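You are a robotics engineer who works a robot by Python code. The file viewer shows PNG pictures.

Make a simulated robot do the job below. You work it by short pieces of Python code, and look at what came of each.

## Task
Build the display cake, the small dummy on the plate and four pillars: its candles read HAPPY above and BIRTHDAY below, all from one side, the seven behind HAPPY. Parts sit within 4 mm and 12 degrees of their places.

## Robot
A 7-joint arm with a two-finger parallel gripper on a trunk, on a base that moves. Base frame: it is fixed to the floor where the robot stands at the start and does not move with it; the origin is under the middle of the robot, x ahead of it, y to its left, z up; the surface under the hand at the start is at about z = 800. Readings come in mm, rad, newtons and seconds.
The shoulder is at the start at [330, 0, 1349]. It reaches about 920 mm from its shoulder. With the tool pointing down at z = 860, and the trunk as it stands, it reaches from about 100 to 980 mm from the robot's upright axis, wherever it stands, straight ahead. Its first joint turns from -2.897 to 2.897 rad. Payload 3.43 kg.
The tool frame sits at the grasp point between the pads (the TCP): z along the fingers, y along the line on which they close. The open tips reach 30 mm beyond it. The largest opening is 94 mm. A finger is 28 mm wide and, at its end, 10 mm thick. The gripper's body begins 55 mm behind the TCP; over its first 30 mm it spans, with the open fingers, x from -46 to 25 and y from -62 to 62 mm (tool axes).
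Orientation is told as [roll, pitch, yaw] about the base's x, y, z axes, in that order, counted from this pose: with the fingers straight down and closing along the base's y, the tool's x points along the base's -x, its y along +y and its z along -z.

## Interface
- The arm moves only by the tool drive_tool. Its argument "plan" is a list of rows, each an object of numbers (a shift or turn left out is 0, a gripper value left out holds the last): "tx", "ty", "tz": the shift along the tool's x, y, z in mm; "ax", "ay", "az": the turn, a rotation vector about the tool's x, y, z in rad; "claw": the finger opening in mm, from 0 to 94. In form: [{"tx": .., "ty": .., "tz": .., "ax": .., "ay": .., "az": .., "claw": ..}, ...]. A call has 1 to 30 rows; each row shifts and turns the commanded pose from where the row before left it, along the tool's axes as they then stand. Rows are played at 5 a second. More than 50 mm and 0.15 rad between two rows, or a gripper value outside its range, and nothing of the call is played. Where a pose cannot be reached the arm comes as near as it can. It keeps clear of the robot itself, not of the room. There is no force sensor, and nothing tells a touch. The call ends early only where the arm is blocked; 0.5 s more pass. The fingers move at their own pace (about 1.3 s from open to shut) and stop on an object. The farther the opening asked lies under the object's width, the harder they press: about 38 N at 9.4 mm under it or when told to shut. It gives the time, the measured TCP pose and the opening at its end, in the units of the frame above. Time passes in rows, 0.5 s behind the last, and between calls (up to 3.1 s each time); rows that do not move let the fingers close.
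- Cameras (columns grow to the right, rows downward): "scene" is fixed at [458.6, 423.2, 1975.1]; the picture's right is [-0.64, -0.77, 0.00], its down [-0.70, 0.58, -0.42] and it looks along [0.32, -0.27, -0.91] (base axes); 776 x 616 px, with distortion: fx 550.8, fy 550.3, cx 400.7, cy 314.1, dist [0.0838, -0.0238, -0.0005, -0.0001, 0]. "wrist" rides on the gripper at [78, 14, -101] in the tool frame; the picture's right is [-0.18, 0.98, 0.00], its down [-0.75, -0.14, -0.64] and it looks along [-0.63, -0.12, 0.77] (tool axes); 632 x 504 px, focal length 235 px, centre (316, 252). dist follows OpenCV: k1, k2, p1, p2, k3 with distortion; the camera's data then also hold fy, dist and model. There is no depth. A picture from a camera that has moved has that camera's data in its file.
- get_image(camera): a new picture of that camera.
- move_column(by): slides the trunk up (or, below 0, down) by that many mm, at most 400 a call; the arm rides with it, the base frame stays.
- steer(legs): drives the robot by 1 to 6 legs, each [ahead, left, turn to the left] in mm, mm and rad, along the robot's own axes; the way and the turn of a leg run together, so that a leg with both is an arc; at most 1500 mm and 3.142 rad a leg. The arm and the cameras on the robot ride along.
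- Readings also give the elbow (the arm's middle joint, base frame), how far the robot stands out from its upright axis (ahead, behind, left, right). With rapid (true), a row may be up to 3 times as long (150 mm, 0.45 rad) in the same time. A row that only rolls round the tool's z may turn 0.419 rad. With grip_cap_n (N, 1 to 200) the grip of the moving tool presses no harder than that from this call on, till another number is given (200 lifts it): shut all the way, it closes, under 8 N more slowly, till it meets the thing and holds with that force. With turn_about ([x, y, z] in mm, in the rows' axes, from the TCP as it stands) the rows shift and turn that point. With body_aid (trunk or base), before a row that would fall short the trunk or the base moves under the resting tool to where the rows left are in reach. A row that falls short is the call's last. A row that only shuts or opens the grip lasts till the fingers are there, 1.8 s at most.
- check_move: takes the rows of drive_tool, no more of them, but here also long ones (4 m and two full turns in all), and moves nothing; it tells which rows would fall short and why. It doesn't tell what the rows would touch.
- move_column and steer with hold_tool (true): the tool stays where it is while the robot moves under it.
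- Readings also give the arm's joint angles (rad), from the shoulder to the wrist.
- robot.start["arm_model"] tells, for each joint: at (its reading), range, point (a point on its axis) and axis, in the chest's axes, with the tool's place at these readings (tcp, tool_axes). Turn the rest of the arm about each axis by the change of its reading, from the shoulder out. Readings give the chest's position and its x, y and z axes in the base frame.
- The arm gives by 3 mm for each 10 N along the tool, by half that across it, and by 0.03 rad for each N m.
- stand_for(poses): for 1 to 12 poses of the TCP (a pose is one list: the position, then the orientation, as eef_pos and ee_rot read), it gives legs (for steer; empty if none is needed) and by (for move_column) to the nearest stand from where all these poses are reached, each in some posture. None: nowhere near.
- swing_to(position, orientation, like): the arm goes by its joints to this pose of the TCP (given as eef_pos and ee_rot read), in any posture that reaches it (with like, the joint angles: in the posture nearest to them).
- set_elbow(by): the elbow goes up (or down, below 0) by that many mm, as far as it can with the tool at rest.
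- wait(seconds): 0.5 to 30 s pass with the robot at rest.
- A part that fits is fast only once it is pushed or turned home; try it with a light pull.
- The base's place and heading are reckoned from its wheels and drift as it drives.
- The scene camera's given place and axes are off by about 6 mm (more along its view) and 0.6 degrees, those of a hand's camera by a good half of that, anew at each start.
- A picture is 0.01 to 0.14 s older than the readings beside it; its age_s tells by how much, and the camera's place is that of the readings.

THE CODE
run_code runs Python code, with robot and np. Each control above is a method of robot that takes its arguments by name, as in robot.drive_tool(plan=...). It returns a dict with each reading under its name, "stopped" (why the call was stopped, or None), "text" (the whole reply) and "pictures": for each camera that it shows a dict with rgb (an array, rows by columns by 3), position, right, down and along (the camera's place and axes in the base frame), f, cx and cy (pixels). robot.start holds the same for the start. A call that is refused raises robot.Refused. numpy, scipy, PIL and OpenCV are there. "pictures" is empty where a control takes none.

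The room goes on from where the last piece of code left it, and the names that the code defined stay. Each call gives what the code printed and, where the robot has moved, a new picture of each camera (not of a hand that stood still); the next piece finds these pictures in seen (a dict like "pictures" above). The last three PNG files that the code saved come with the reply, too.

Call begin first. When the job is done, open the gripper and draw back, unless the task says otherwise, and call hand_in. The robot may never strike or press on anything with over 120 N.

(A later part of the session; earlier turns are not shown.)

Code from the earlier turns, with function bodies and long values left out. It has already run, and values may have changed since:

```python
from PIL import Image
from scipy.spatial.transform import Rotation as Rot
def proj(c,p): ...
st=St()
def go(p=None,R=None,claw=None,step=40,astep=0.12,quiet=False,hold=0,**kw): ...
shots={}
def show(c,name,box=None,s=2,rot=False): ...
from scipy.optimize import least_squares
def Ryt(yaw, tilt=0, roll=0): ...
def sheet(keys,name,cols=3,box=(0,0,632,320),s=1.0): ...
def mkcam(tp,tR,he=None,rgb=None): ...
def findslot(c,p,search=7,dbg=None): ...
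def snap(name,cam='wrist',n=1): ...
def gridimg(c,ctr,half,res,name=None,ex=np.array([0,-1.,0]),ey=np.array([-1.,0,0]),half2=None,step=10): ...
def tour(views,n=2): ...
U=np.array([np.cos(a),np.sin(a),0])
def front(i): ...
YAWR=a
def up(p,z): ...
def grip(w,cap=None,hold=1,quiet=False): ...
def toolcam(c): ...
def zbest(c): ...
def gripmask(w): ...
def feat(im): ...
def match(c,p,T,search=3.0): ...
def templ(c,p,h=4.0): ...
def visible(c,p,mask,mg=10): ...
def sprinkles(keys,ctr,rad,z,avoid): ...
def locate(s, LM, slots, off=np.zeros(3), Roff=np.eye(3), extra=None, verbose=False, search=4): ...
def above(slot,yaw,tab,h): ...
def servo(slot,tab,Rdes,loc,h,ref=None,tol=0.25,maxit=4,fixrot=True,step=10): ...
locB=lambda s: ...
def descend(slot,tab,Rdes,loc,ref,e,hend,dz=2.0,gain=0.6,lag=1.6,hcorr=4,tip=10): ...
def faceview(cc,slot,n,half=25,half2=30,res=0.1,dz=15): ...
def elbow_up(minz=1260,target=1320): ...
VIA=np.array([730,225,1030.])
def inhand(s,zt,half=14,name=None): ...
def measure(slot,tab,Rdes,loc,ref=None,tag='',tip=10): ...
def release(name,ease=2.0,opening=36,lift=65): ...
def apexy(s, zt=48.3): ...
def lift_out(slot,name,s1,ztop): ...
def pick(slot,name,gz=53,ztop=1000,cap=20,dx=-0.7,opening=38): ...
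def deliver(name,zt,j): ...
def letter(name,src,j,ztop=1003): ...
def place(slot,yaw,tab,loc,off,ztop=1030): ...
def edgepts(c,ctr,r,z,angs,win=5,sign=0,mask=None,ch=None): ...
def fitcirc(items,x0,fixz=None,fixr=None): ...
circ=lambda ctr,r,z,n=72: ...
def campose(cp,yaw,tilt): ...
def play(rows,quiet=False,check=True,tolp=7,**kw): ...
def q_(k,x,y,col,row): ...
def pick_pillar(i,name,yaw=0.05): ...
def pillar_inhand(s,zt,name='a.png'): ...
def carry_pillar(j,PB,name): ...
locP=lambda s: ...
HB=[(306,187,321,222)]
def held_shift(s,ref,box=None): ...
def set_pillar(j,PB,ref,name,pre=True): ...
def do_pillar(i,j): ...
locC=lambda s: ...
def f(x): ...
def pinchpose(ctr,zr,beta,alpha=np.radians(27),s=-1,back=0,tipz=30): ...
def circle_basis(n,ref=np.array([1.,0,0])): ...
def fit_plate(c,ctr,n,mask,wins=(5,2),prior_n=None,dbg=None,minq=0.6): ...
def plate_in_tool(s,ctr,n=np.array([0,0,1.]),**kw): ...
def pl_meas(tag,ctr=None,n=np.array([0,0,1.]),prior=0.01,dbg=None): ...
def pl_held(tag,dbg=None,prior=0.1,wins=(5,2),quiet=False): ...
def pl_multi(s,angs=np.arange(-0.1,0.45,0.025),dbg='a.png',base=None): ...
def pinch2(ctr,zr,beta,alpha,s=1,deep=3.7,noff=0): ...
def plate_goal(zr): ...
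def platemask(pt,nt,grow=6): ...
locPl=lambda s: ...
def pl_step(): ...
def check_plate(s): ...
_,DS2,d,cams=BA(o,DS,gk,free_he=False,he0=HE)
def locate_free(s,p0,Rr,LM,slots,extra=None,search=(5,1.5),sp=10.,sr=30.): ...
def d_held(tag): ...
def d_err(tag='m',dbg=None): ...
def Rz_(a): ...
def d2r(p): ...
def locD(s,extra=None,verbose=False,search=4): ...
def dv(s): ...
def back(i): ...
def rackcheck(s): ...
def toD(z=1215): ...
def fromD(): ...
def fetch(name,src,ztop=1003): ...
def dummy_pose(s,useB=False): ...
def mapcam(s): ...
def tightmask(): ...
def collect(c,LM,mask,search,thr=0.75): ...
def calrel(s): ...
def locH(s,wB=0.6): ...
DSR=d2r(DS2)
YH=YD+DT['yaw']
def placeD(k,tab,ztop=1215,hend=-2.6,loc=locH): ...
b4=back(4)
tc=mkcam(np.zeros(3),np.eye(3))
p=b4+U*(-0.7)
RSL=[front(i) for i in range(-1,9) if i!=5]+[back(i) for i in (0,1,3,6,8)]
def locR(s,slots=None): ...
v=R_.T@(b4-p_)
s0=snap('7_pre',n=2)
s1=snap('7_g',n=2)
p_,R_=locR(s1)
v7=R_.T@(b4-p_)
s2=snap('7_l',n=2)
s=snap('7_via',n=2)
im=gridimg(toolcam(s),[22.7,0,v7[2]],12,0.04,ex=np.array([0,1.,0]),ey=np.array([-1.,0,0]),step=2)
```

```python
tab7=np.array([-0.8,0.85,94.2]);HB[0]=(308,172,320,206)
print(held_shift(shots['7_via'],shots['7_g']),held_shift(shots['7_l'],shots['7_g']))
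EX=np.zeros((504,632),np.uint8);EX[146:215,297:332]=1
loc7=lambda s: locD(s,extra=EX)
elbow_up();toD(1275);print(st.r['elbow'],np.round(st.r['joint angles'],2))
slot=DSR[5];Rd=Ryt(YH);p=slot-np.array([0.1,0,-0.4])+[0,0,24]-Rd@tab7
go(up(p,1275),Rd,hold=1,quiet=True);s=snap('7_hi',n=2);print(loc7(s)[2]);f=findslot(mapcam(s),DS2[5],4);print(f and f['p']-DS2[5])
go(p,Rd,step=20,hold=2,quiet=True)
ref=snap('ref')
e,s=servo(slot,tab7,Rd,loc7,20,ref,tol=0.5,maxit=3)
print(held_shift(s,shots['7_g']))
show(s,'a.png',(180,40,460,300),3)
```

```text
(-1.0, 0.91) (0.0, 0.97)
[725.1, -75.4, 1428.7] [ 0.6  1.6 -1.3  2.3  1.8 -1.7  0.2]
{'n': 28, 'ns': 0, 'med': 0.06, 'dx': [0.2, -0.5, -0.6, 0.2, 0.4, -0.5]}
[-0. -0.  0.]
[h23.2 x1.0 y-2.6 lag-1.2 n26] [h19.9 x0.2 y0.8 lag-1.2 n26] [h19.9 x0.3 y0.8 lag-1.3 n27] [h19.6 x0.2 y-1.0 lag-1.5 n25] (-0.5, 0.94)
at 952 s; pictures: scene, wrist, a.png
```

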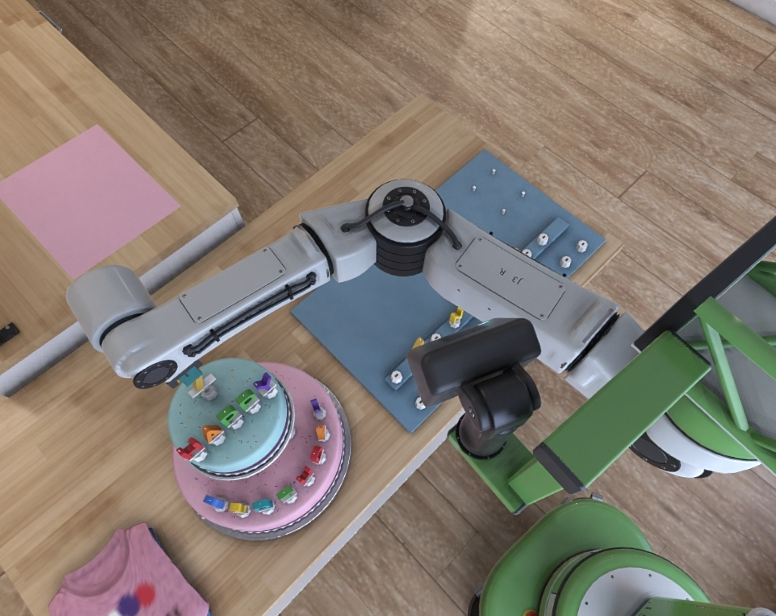

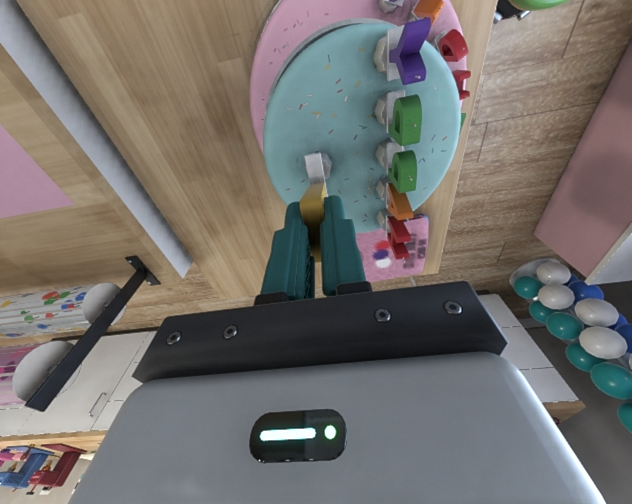

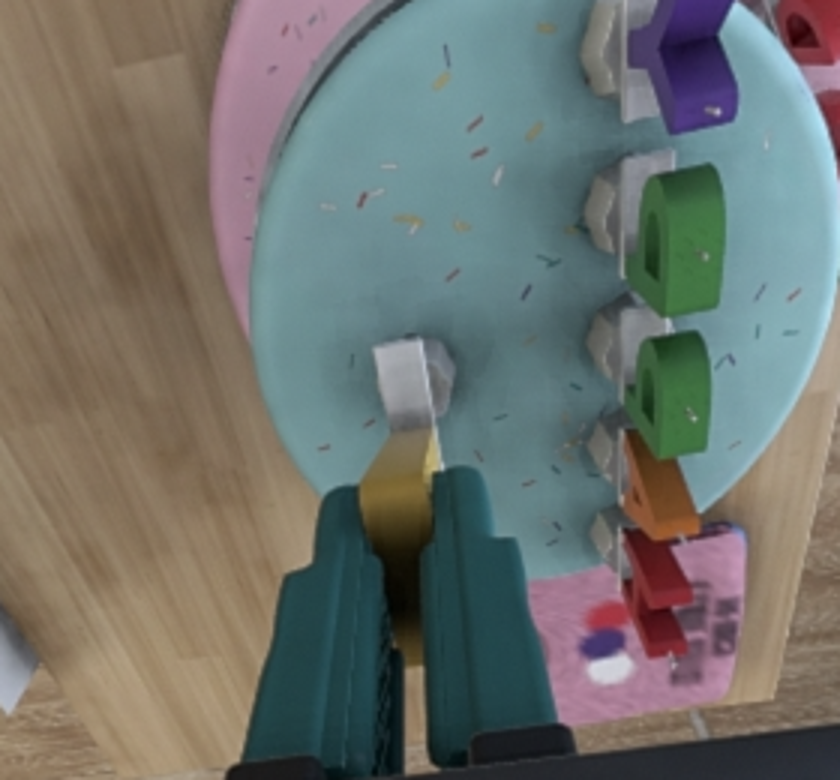

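```python
def footimg(s):
    im=gridimg(toolcam(s),[22.7,0,94.2],10,0.05,ex=np.array([0,1.,0]),ey=np.array([-1.,0,0]),step=2)
    for yy in(-5.75,6.25): im[::3,int(200+yy/0.05)]=(255,0,255)
    im[222,::3]=(255,0,255);return im
Image.fromarray(np.hstack([footimg(shots[k]) for k in['7_g','7_via','7_hi','m']])).save('b.png')
def footx(s):
    im=gridimg(toolcam(s),[22.7,0,94.2],10,0.05,ex=np.array([0,1.,0]),ey=np.array([-1.,0,0]),step=50)
    prof=im[:,130:280,0].astype(float).mean(1);g=np.convolve(prof,np.r_[np.ones(8),-np.ones(8)]/8,'same');i=150+np.argmax(g[150:300]);return round(10-i*0.05,2)
print([footx(shots[k]) for k in['7_g','7_via','7_hi','m']])
ref=s
e,s,ok=descend(slot,tab7,Rd,loc7,ref,e,14.5,dz=2.0,gain=0.5,hcorr=13,lag=1.7)
```

```text
[np.float64(-1.55), np.float64(-1.35), np.float64(-1.7), np.float64(-1.5)]
[h17.8 x0.1 y0.3 lag-1.4 n25] [h15.7 x-0.0 y-0.3 lag-1.5 n26] [h14.0 x-0.2 y-0.5 lag-1.7 n25 slip-0.25]
at 954 s; pictures: scene, wrist, b.png
```

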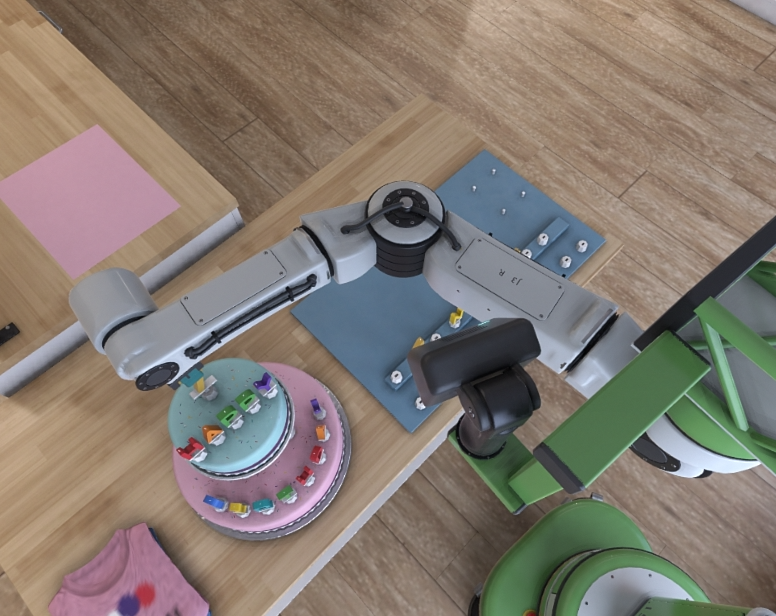

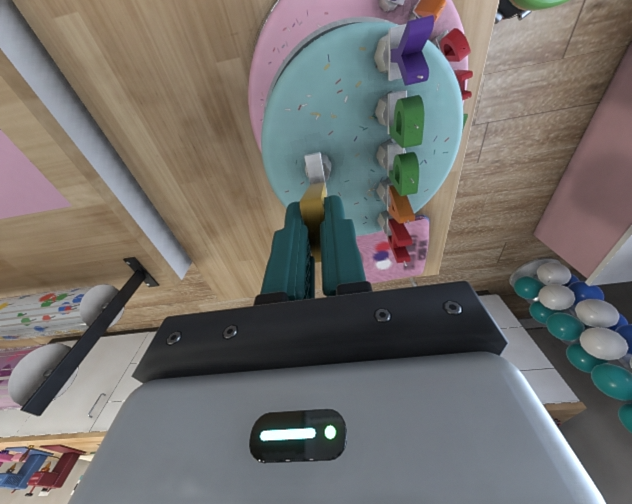

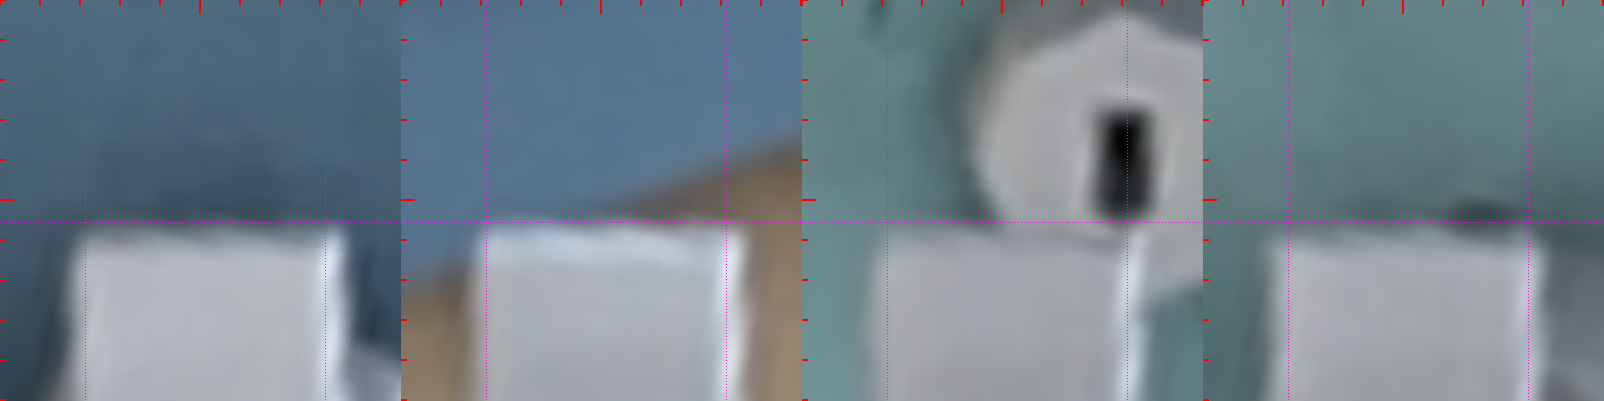

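```python
tab7=np.array([-0.8,0.65,94.2])
e,ea,s,info=measure(slot,tab7,Rd,loc7,ref)
e,s,ok=descend(slot,tab7,Rd,loc7,ref,e,-2.6,dz=1.6,gain=0.6,hcorr=11,lag=1.7)
print('\n',e,ok,footx(s))
show(s,'a.png',(180,40,460,300),3)
```

```text
[h14.1 x-0.2 y-0.7 lag-1.7 n25 slip-0.25] [h12.5 x0.5 y-0.2 lag-1.7 n25] [h10.8 x-0.2 y0.2 lag-1.7 n25] [h9.3 x0.2 y0.2 lag-1.7 n24] [h7.9 x0.2 y0.2 lag-1.5 n26] [h6.4 x0.0 y0.2 lag-1.3 n24 slip-0.25] [h4.7 x0.0 y0.2 lag-1.4 n26] [h3.3 x-0.2 y0.2 lag-1.3 n24] [h1.3 x-0.1 y0.2 lag-1.7 n24 slip-0.25] [h-0.3 x0.2 y0.6 lag-1.6 n25 slip-0.25] [h-0.3 x0.2 y0.4 lag-0.1 n24 slip-0.25] [h-0.4 x0.2 y0.4 lag1.5 n24 slip-0.25] contact? 3.19 (-0.25, 0.97)

 [-0.4 -0.2 -0.4] False -2.35
at 960 s; pictures: scene, wrist, a.png
```

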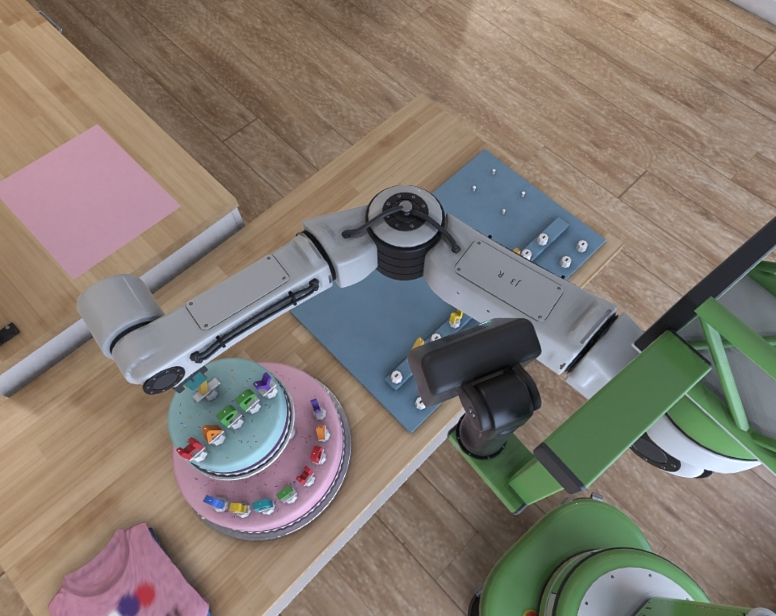

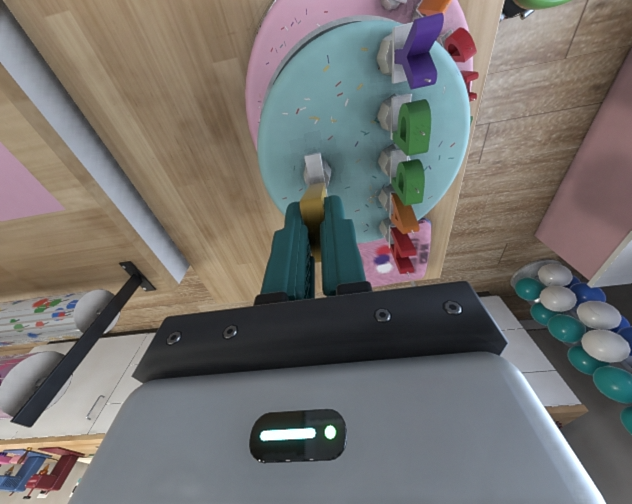

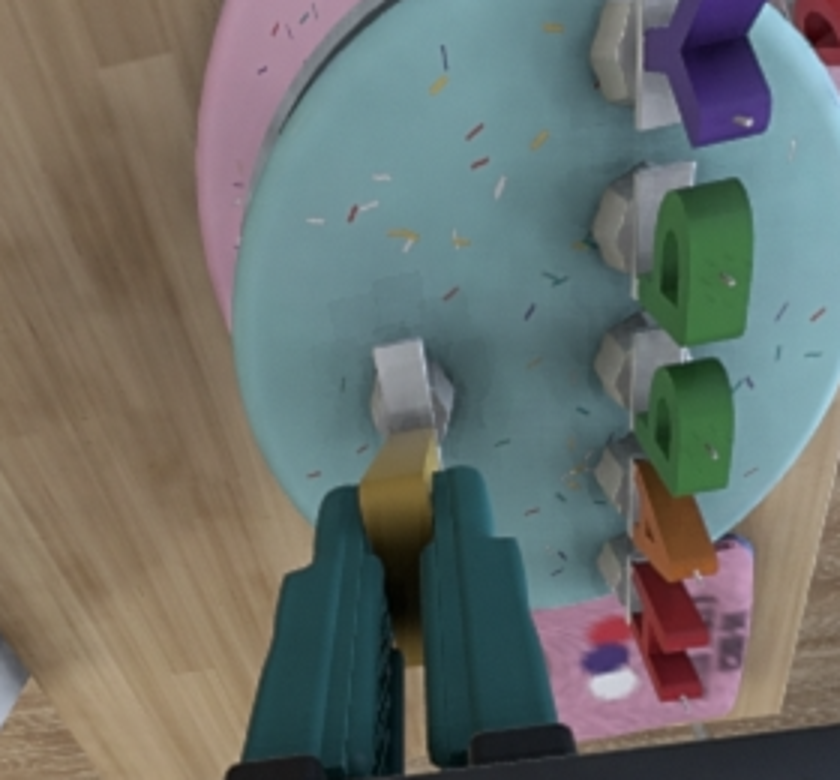

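```python
release('7',ease=2.6,lift=70)
s=shots['7_up'];dummy_pose(s);show(s,'a.png',(180,40,460,300),3)
go((806,440,1250),hold=2,quiet=True);s=snap('fin_top',n=3);calrel(s)
print(st.r['elbow'],np.round(st.r['joint angles'],2))
for k in ['vF','vF2','vB','low1']: print(k,shots[k]['cp'],np.round(Rot.from_matrix(shots[k]['cR']@Ryt(0).T).as_euler('ZYX'),2),np.round(shots[k]['q'],2),shots[k]['chest'])
```

```text
released 7 36.5
top ctr [ 829.4  491.4 1071.1] rpy [0.0006, 0.0038, -1.1428] {'n': 30, 'ns': 0, 'med': 0.05} None
rel [ 828.   491.4 1070.9] [-0.0017, 0.0013, -1.1406] {'n': 13, 'ns': 0, 'med': 0.06, 'dx': [0.1, -0.2, -0.3, -0.2, -0.5, 1.4]} {'n': 20, 'ns': 0, 'med': 0.1}
[763.7, 98.8, 1417.5] [ 0.1  1.6 -1.5  1.8  1.7 -1.7  0.1]
vF [ 660.  480. 1000.] [ 0.3 -0.6  0. ] [-0.   0.9 -1.9  2.   0.3 -1.8  1.9] [ 389.4   88.7 1392. ]
vF2 [ 665.  400. 1000.] [ 0.7 -0.6  0. ] [ 0.3  1.1 -2.2  2.3  0.2 -1.4  1.6] [ 389.4   88.6 1391.9]
vB [ 697.   588.4 1010. ] [-0.2 -0.5 -0. ] [-0.5  1.  -1.6  1.5  0.6 -1.8  2.1] [ 388.9   88.8 1391.8]
low1 [643.4 304.3 933.6] [-0.3 -1.3 -0. ] [ 0.6  0.4 -2.5  1.6 -0.9 -2.   2. ] [ 389.2   89.4 1392.4]
at 964 s; pictures: scene, wrist, a.png
```

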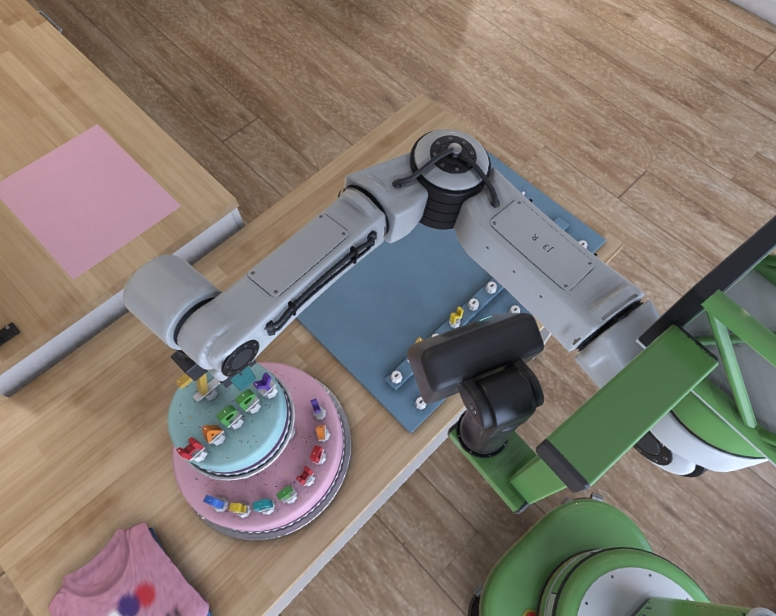

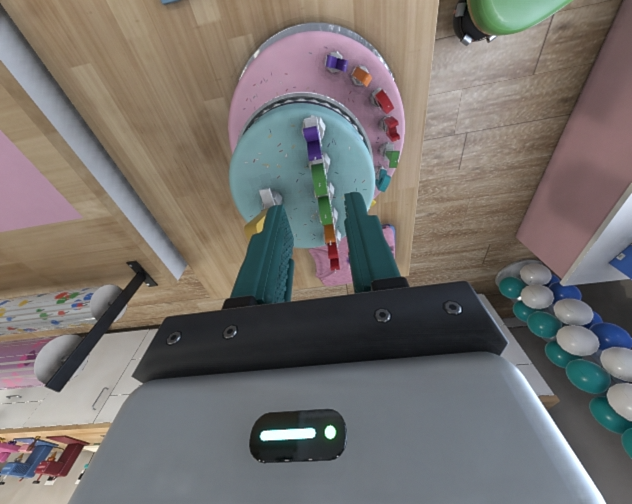

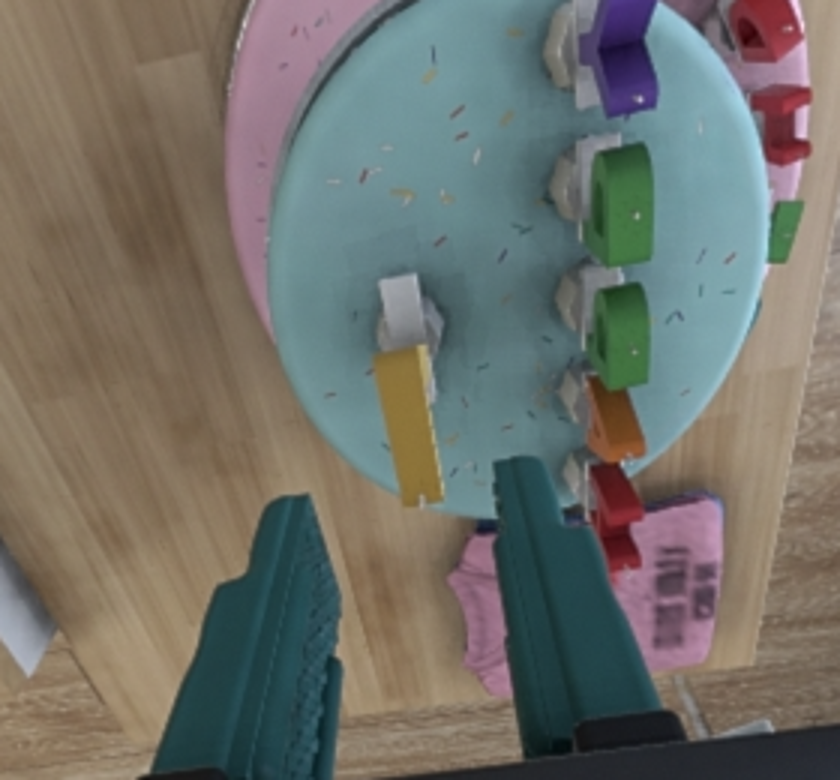

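```python
go((690,440,1250),Ryt(1.2),quiet=True)
go((665,470,1230),Ryt(0.3,-0.3),claw=94,quiet=True)
print(st.r['elbow'],np.round(st.r['joint angles'],2))
tour([('F1',(660,478,1170),0.27,-0.6,0),('F2',(650,478,1090),0.27,-0.8,0)],n=3)
def upright(k,box,sc):
    x0,y0,x1,y1=box;return np.array(Image.fromarray(shots[k]['rgb'][y0:y1,x0:x1]).resize((int((x1-x0)*sc),int((y1-y0)*sc)),Image.BICUBIC).rotate(180))
Image.fromarray(np.hstack([upright(k,(170,0,470,310),3) for k in('F1','F2')])).save('a.png')
```

```text
[756.3, 140.2, 1430.4] [-0.   1.7 -1.6  2.3  1.4 -1.6  2. ]
F1 [-0.15, 1.61, -1.9, 2.33, 0.91, -1.69, 2.27] [752.0, 180.0, 1405.3] [ 2.1 -0.7 -2.4]
F2 [-0.26, 1.51, -2.18, 2.27, 0.56, -1.77, 2.44] [739.2, 213.9, 1348.7] [ 2.6 -0.7 -1. ]
at 970 s; pictures: scene, wrist, a.png
```

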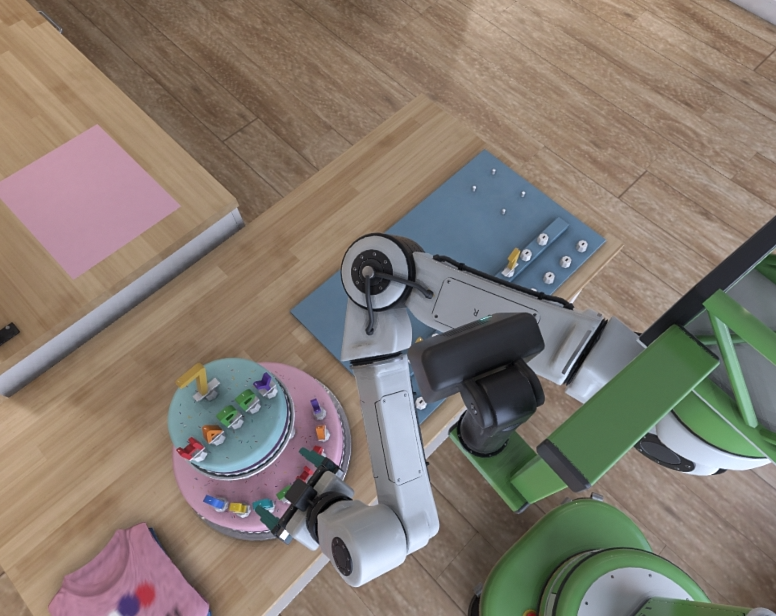

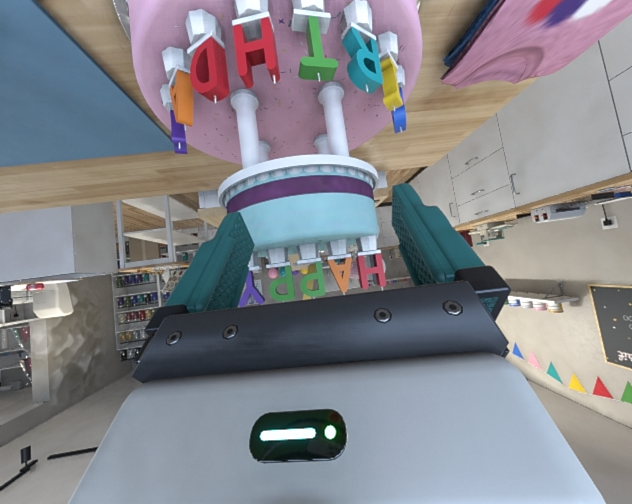

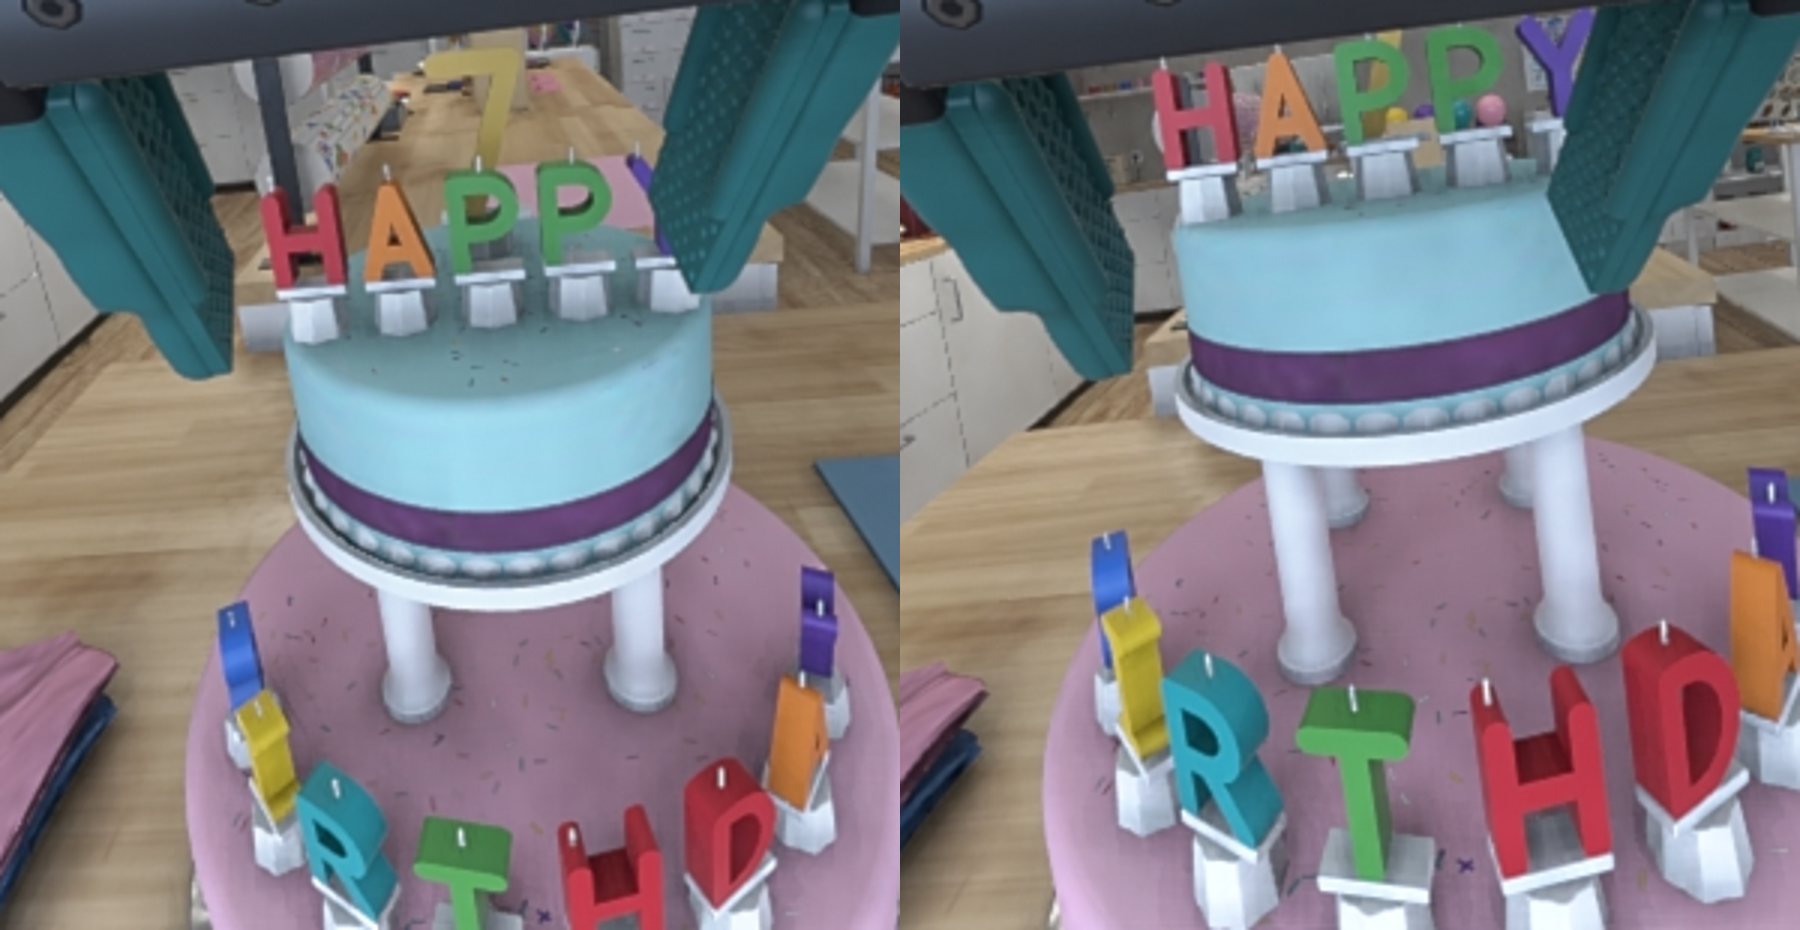

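```python
tour([('F3',(600,470,1085),0.27,-0.62,0)],n=3)
Image.fromarray(upright('F3',(150,0,480,310),3.4)).save('a.png')
go((640,440,1180),Ryt(0.3,-0.4),quiet=True)
go((720,240,1180),Ryt(0.3,0),quiet=True)
go((790,20,1130),Ryt(0.085,0),hold=2,quiet=True)
s=snap('F4',n=2);sc=snap('scf',cam='scene')
Image.fromarray(upright('F4',(0,0,632,310),2.2)).save('b.png')
show(sc,'c.png',(140,330,380,560),4)
print(st.r['width'],st.mp,st.r['elbow'])
```

```text
F3 [-0.27, 1.47, -2.09, 2.34, 0.73, -1.77, 2.45] [737.0, 217.1, 1333.4] [ 2.7 -0.7 -2. ]
93.5 [ 789.5   19.7 1128.6] [564.7, -238.3, 1378.3]
at 976 s; pictures: scene, wrist, a.png, b.png, c.png
```

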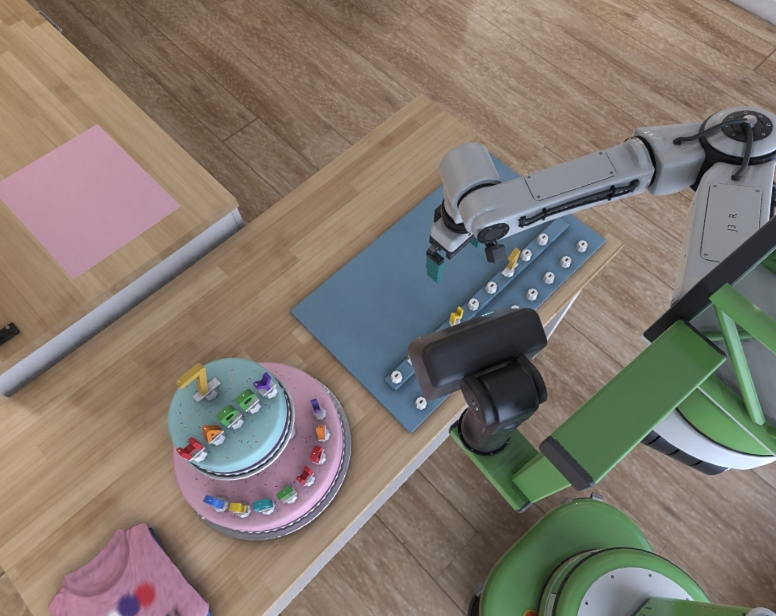

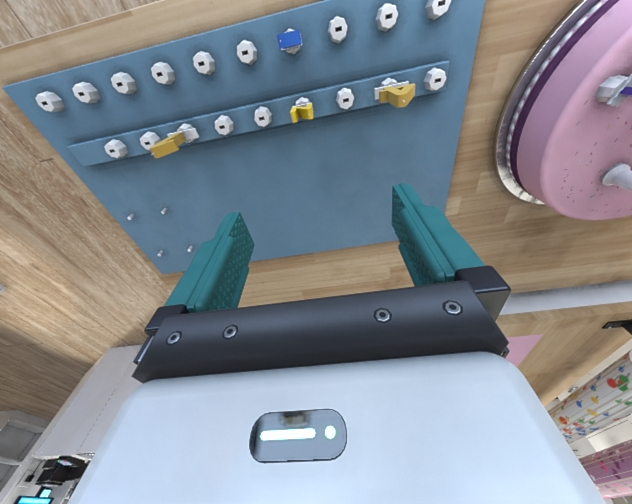

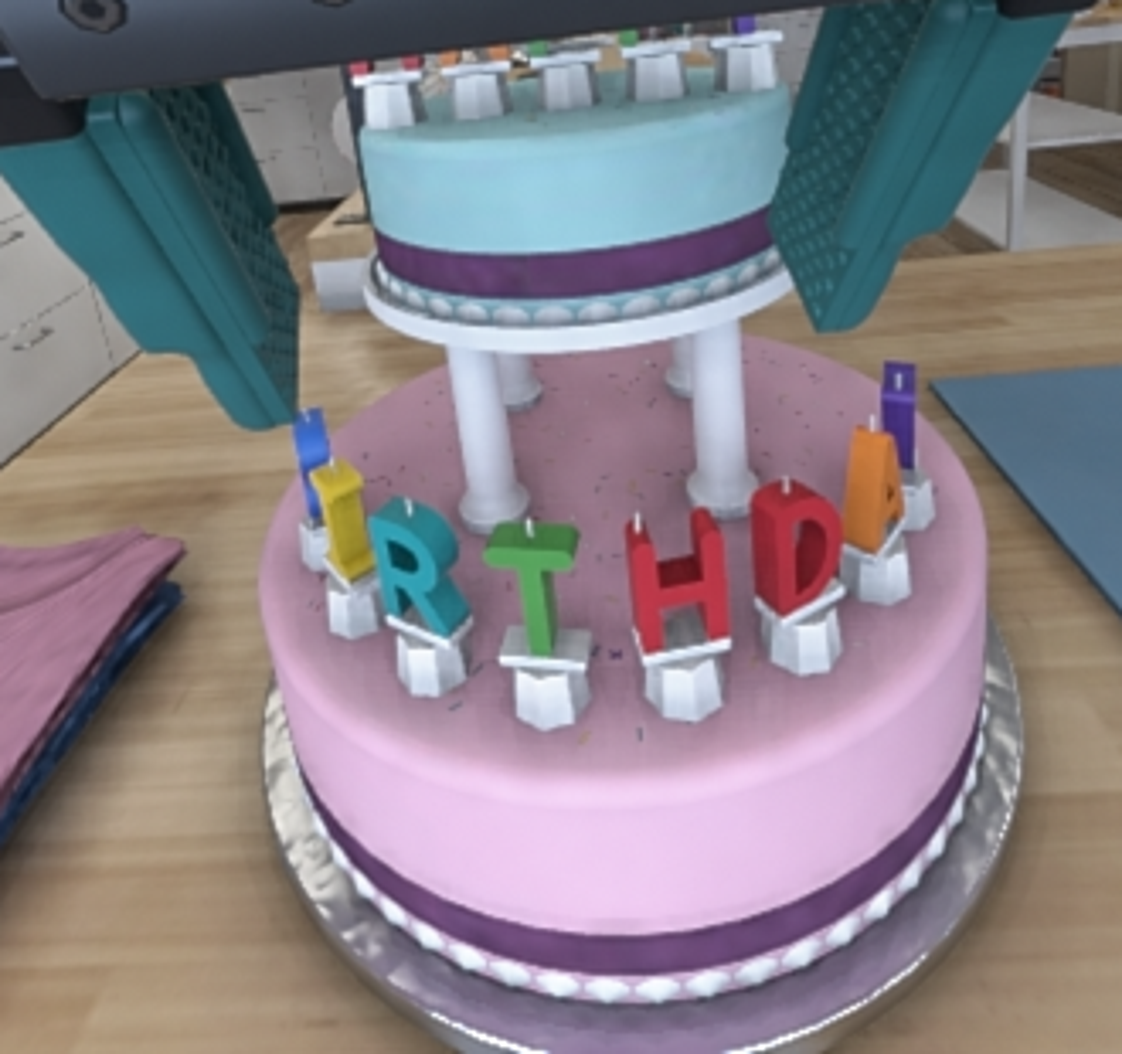

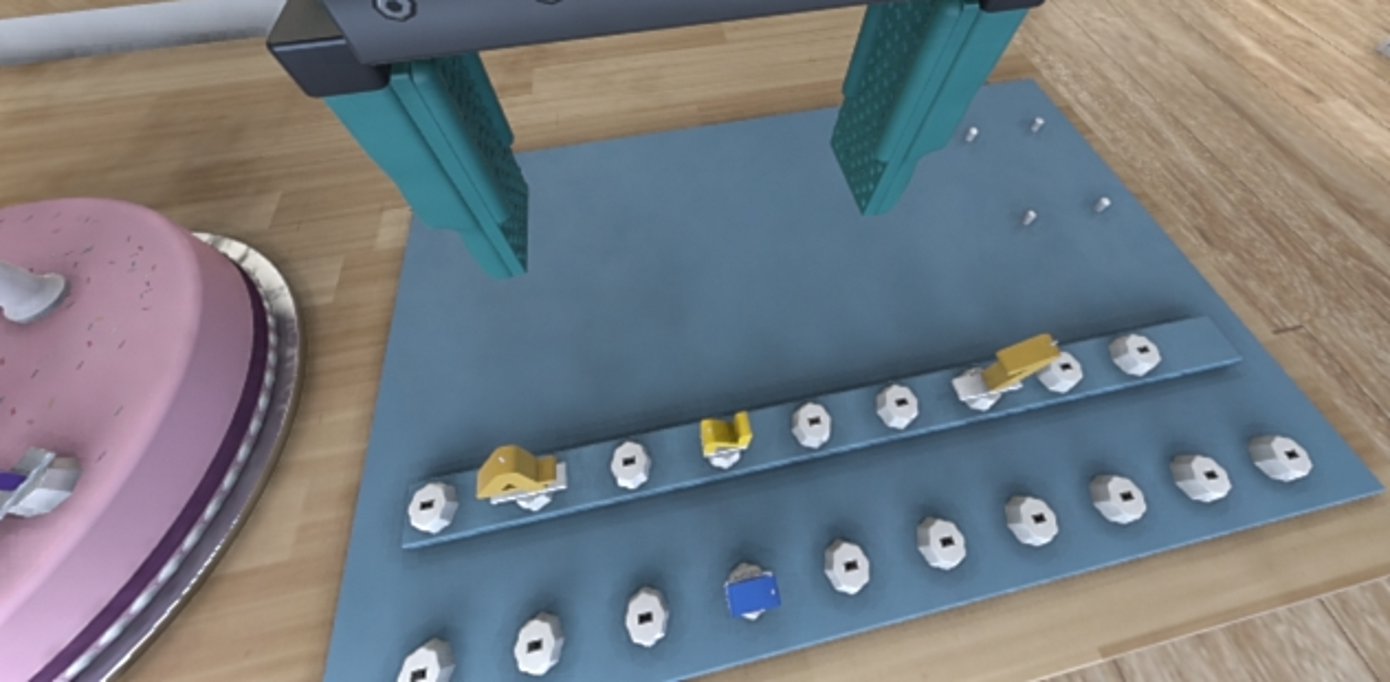

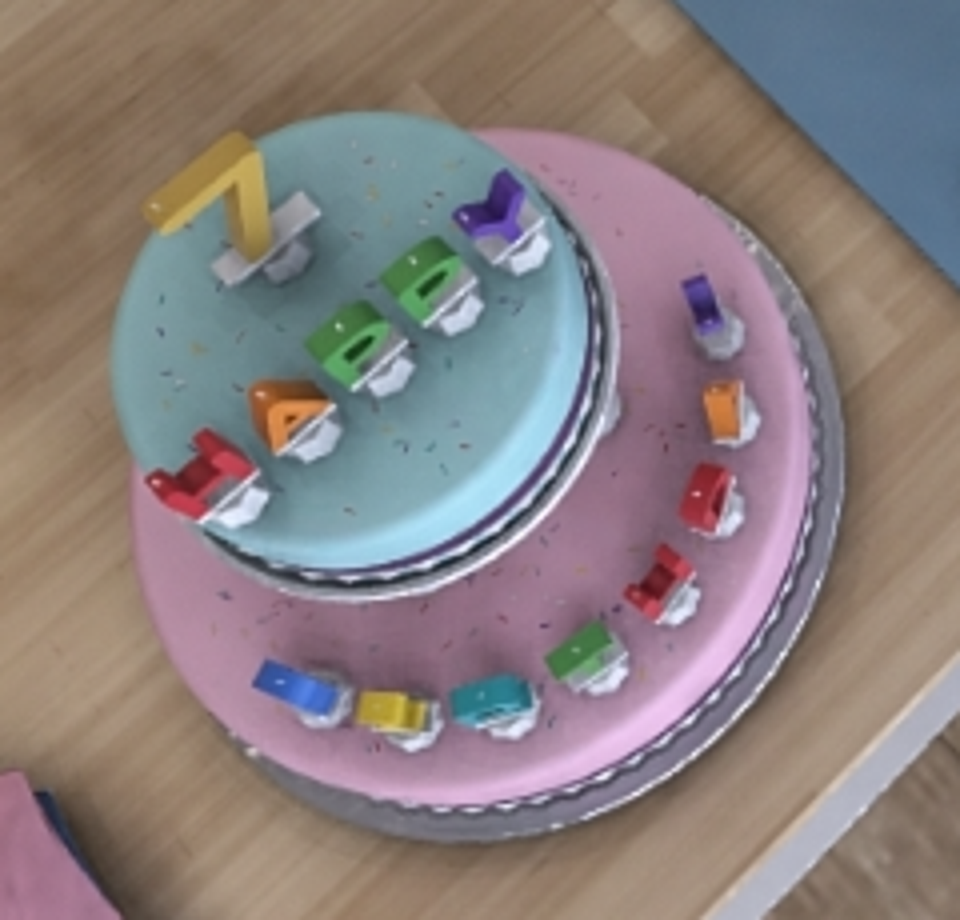

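Request:
hand_in()

```text
Handed in.
```

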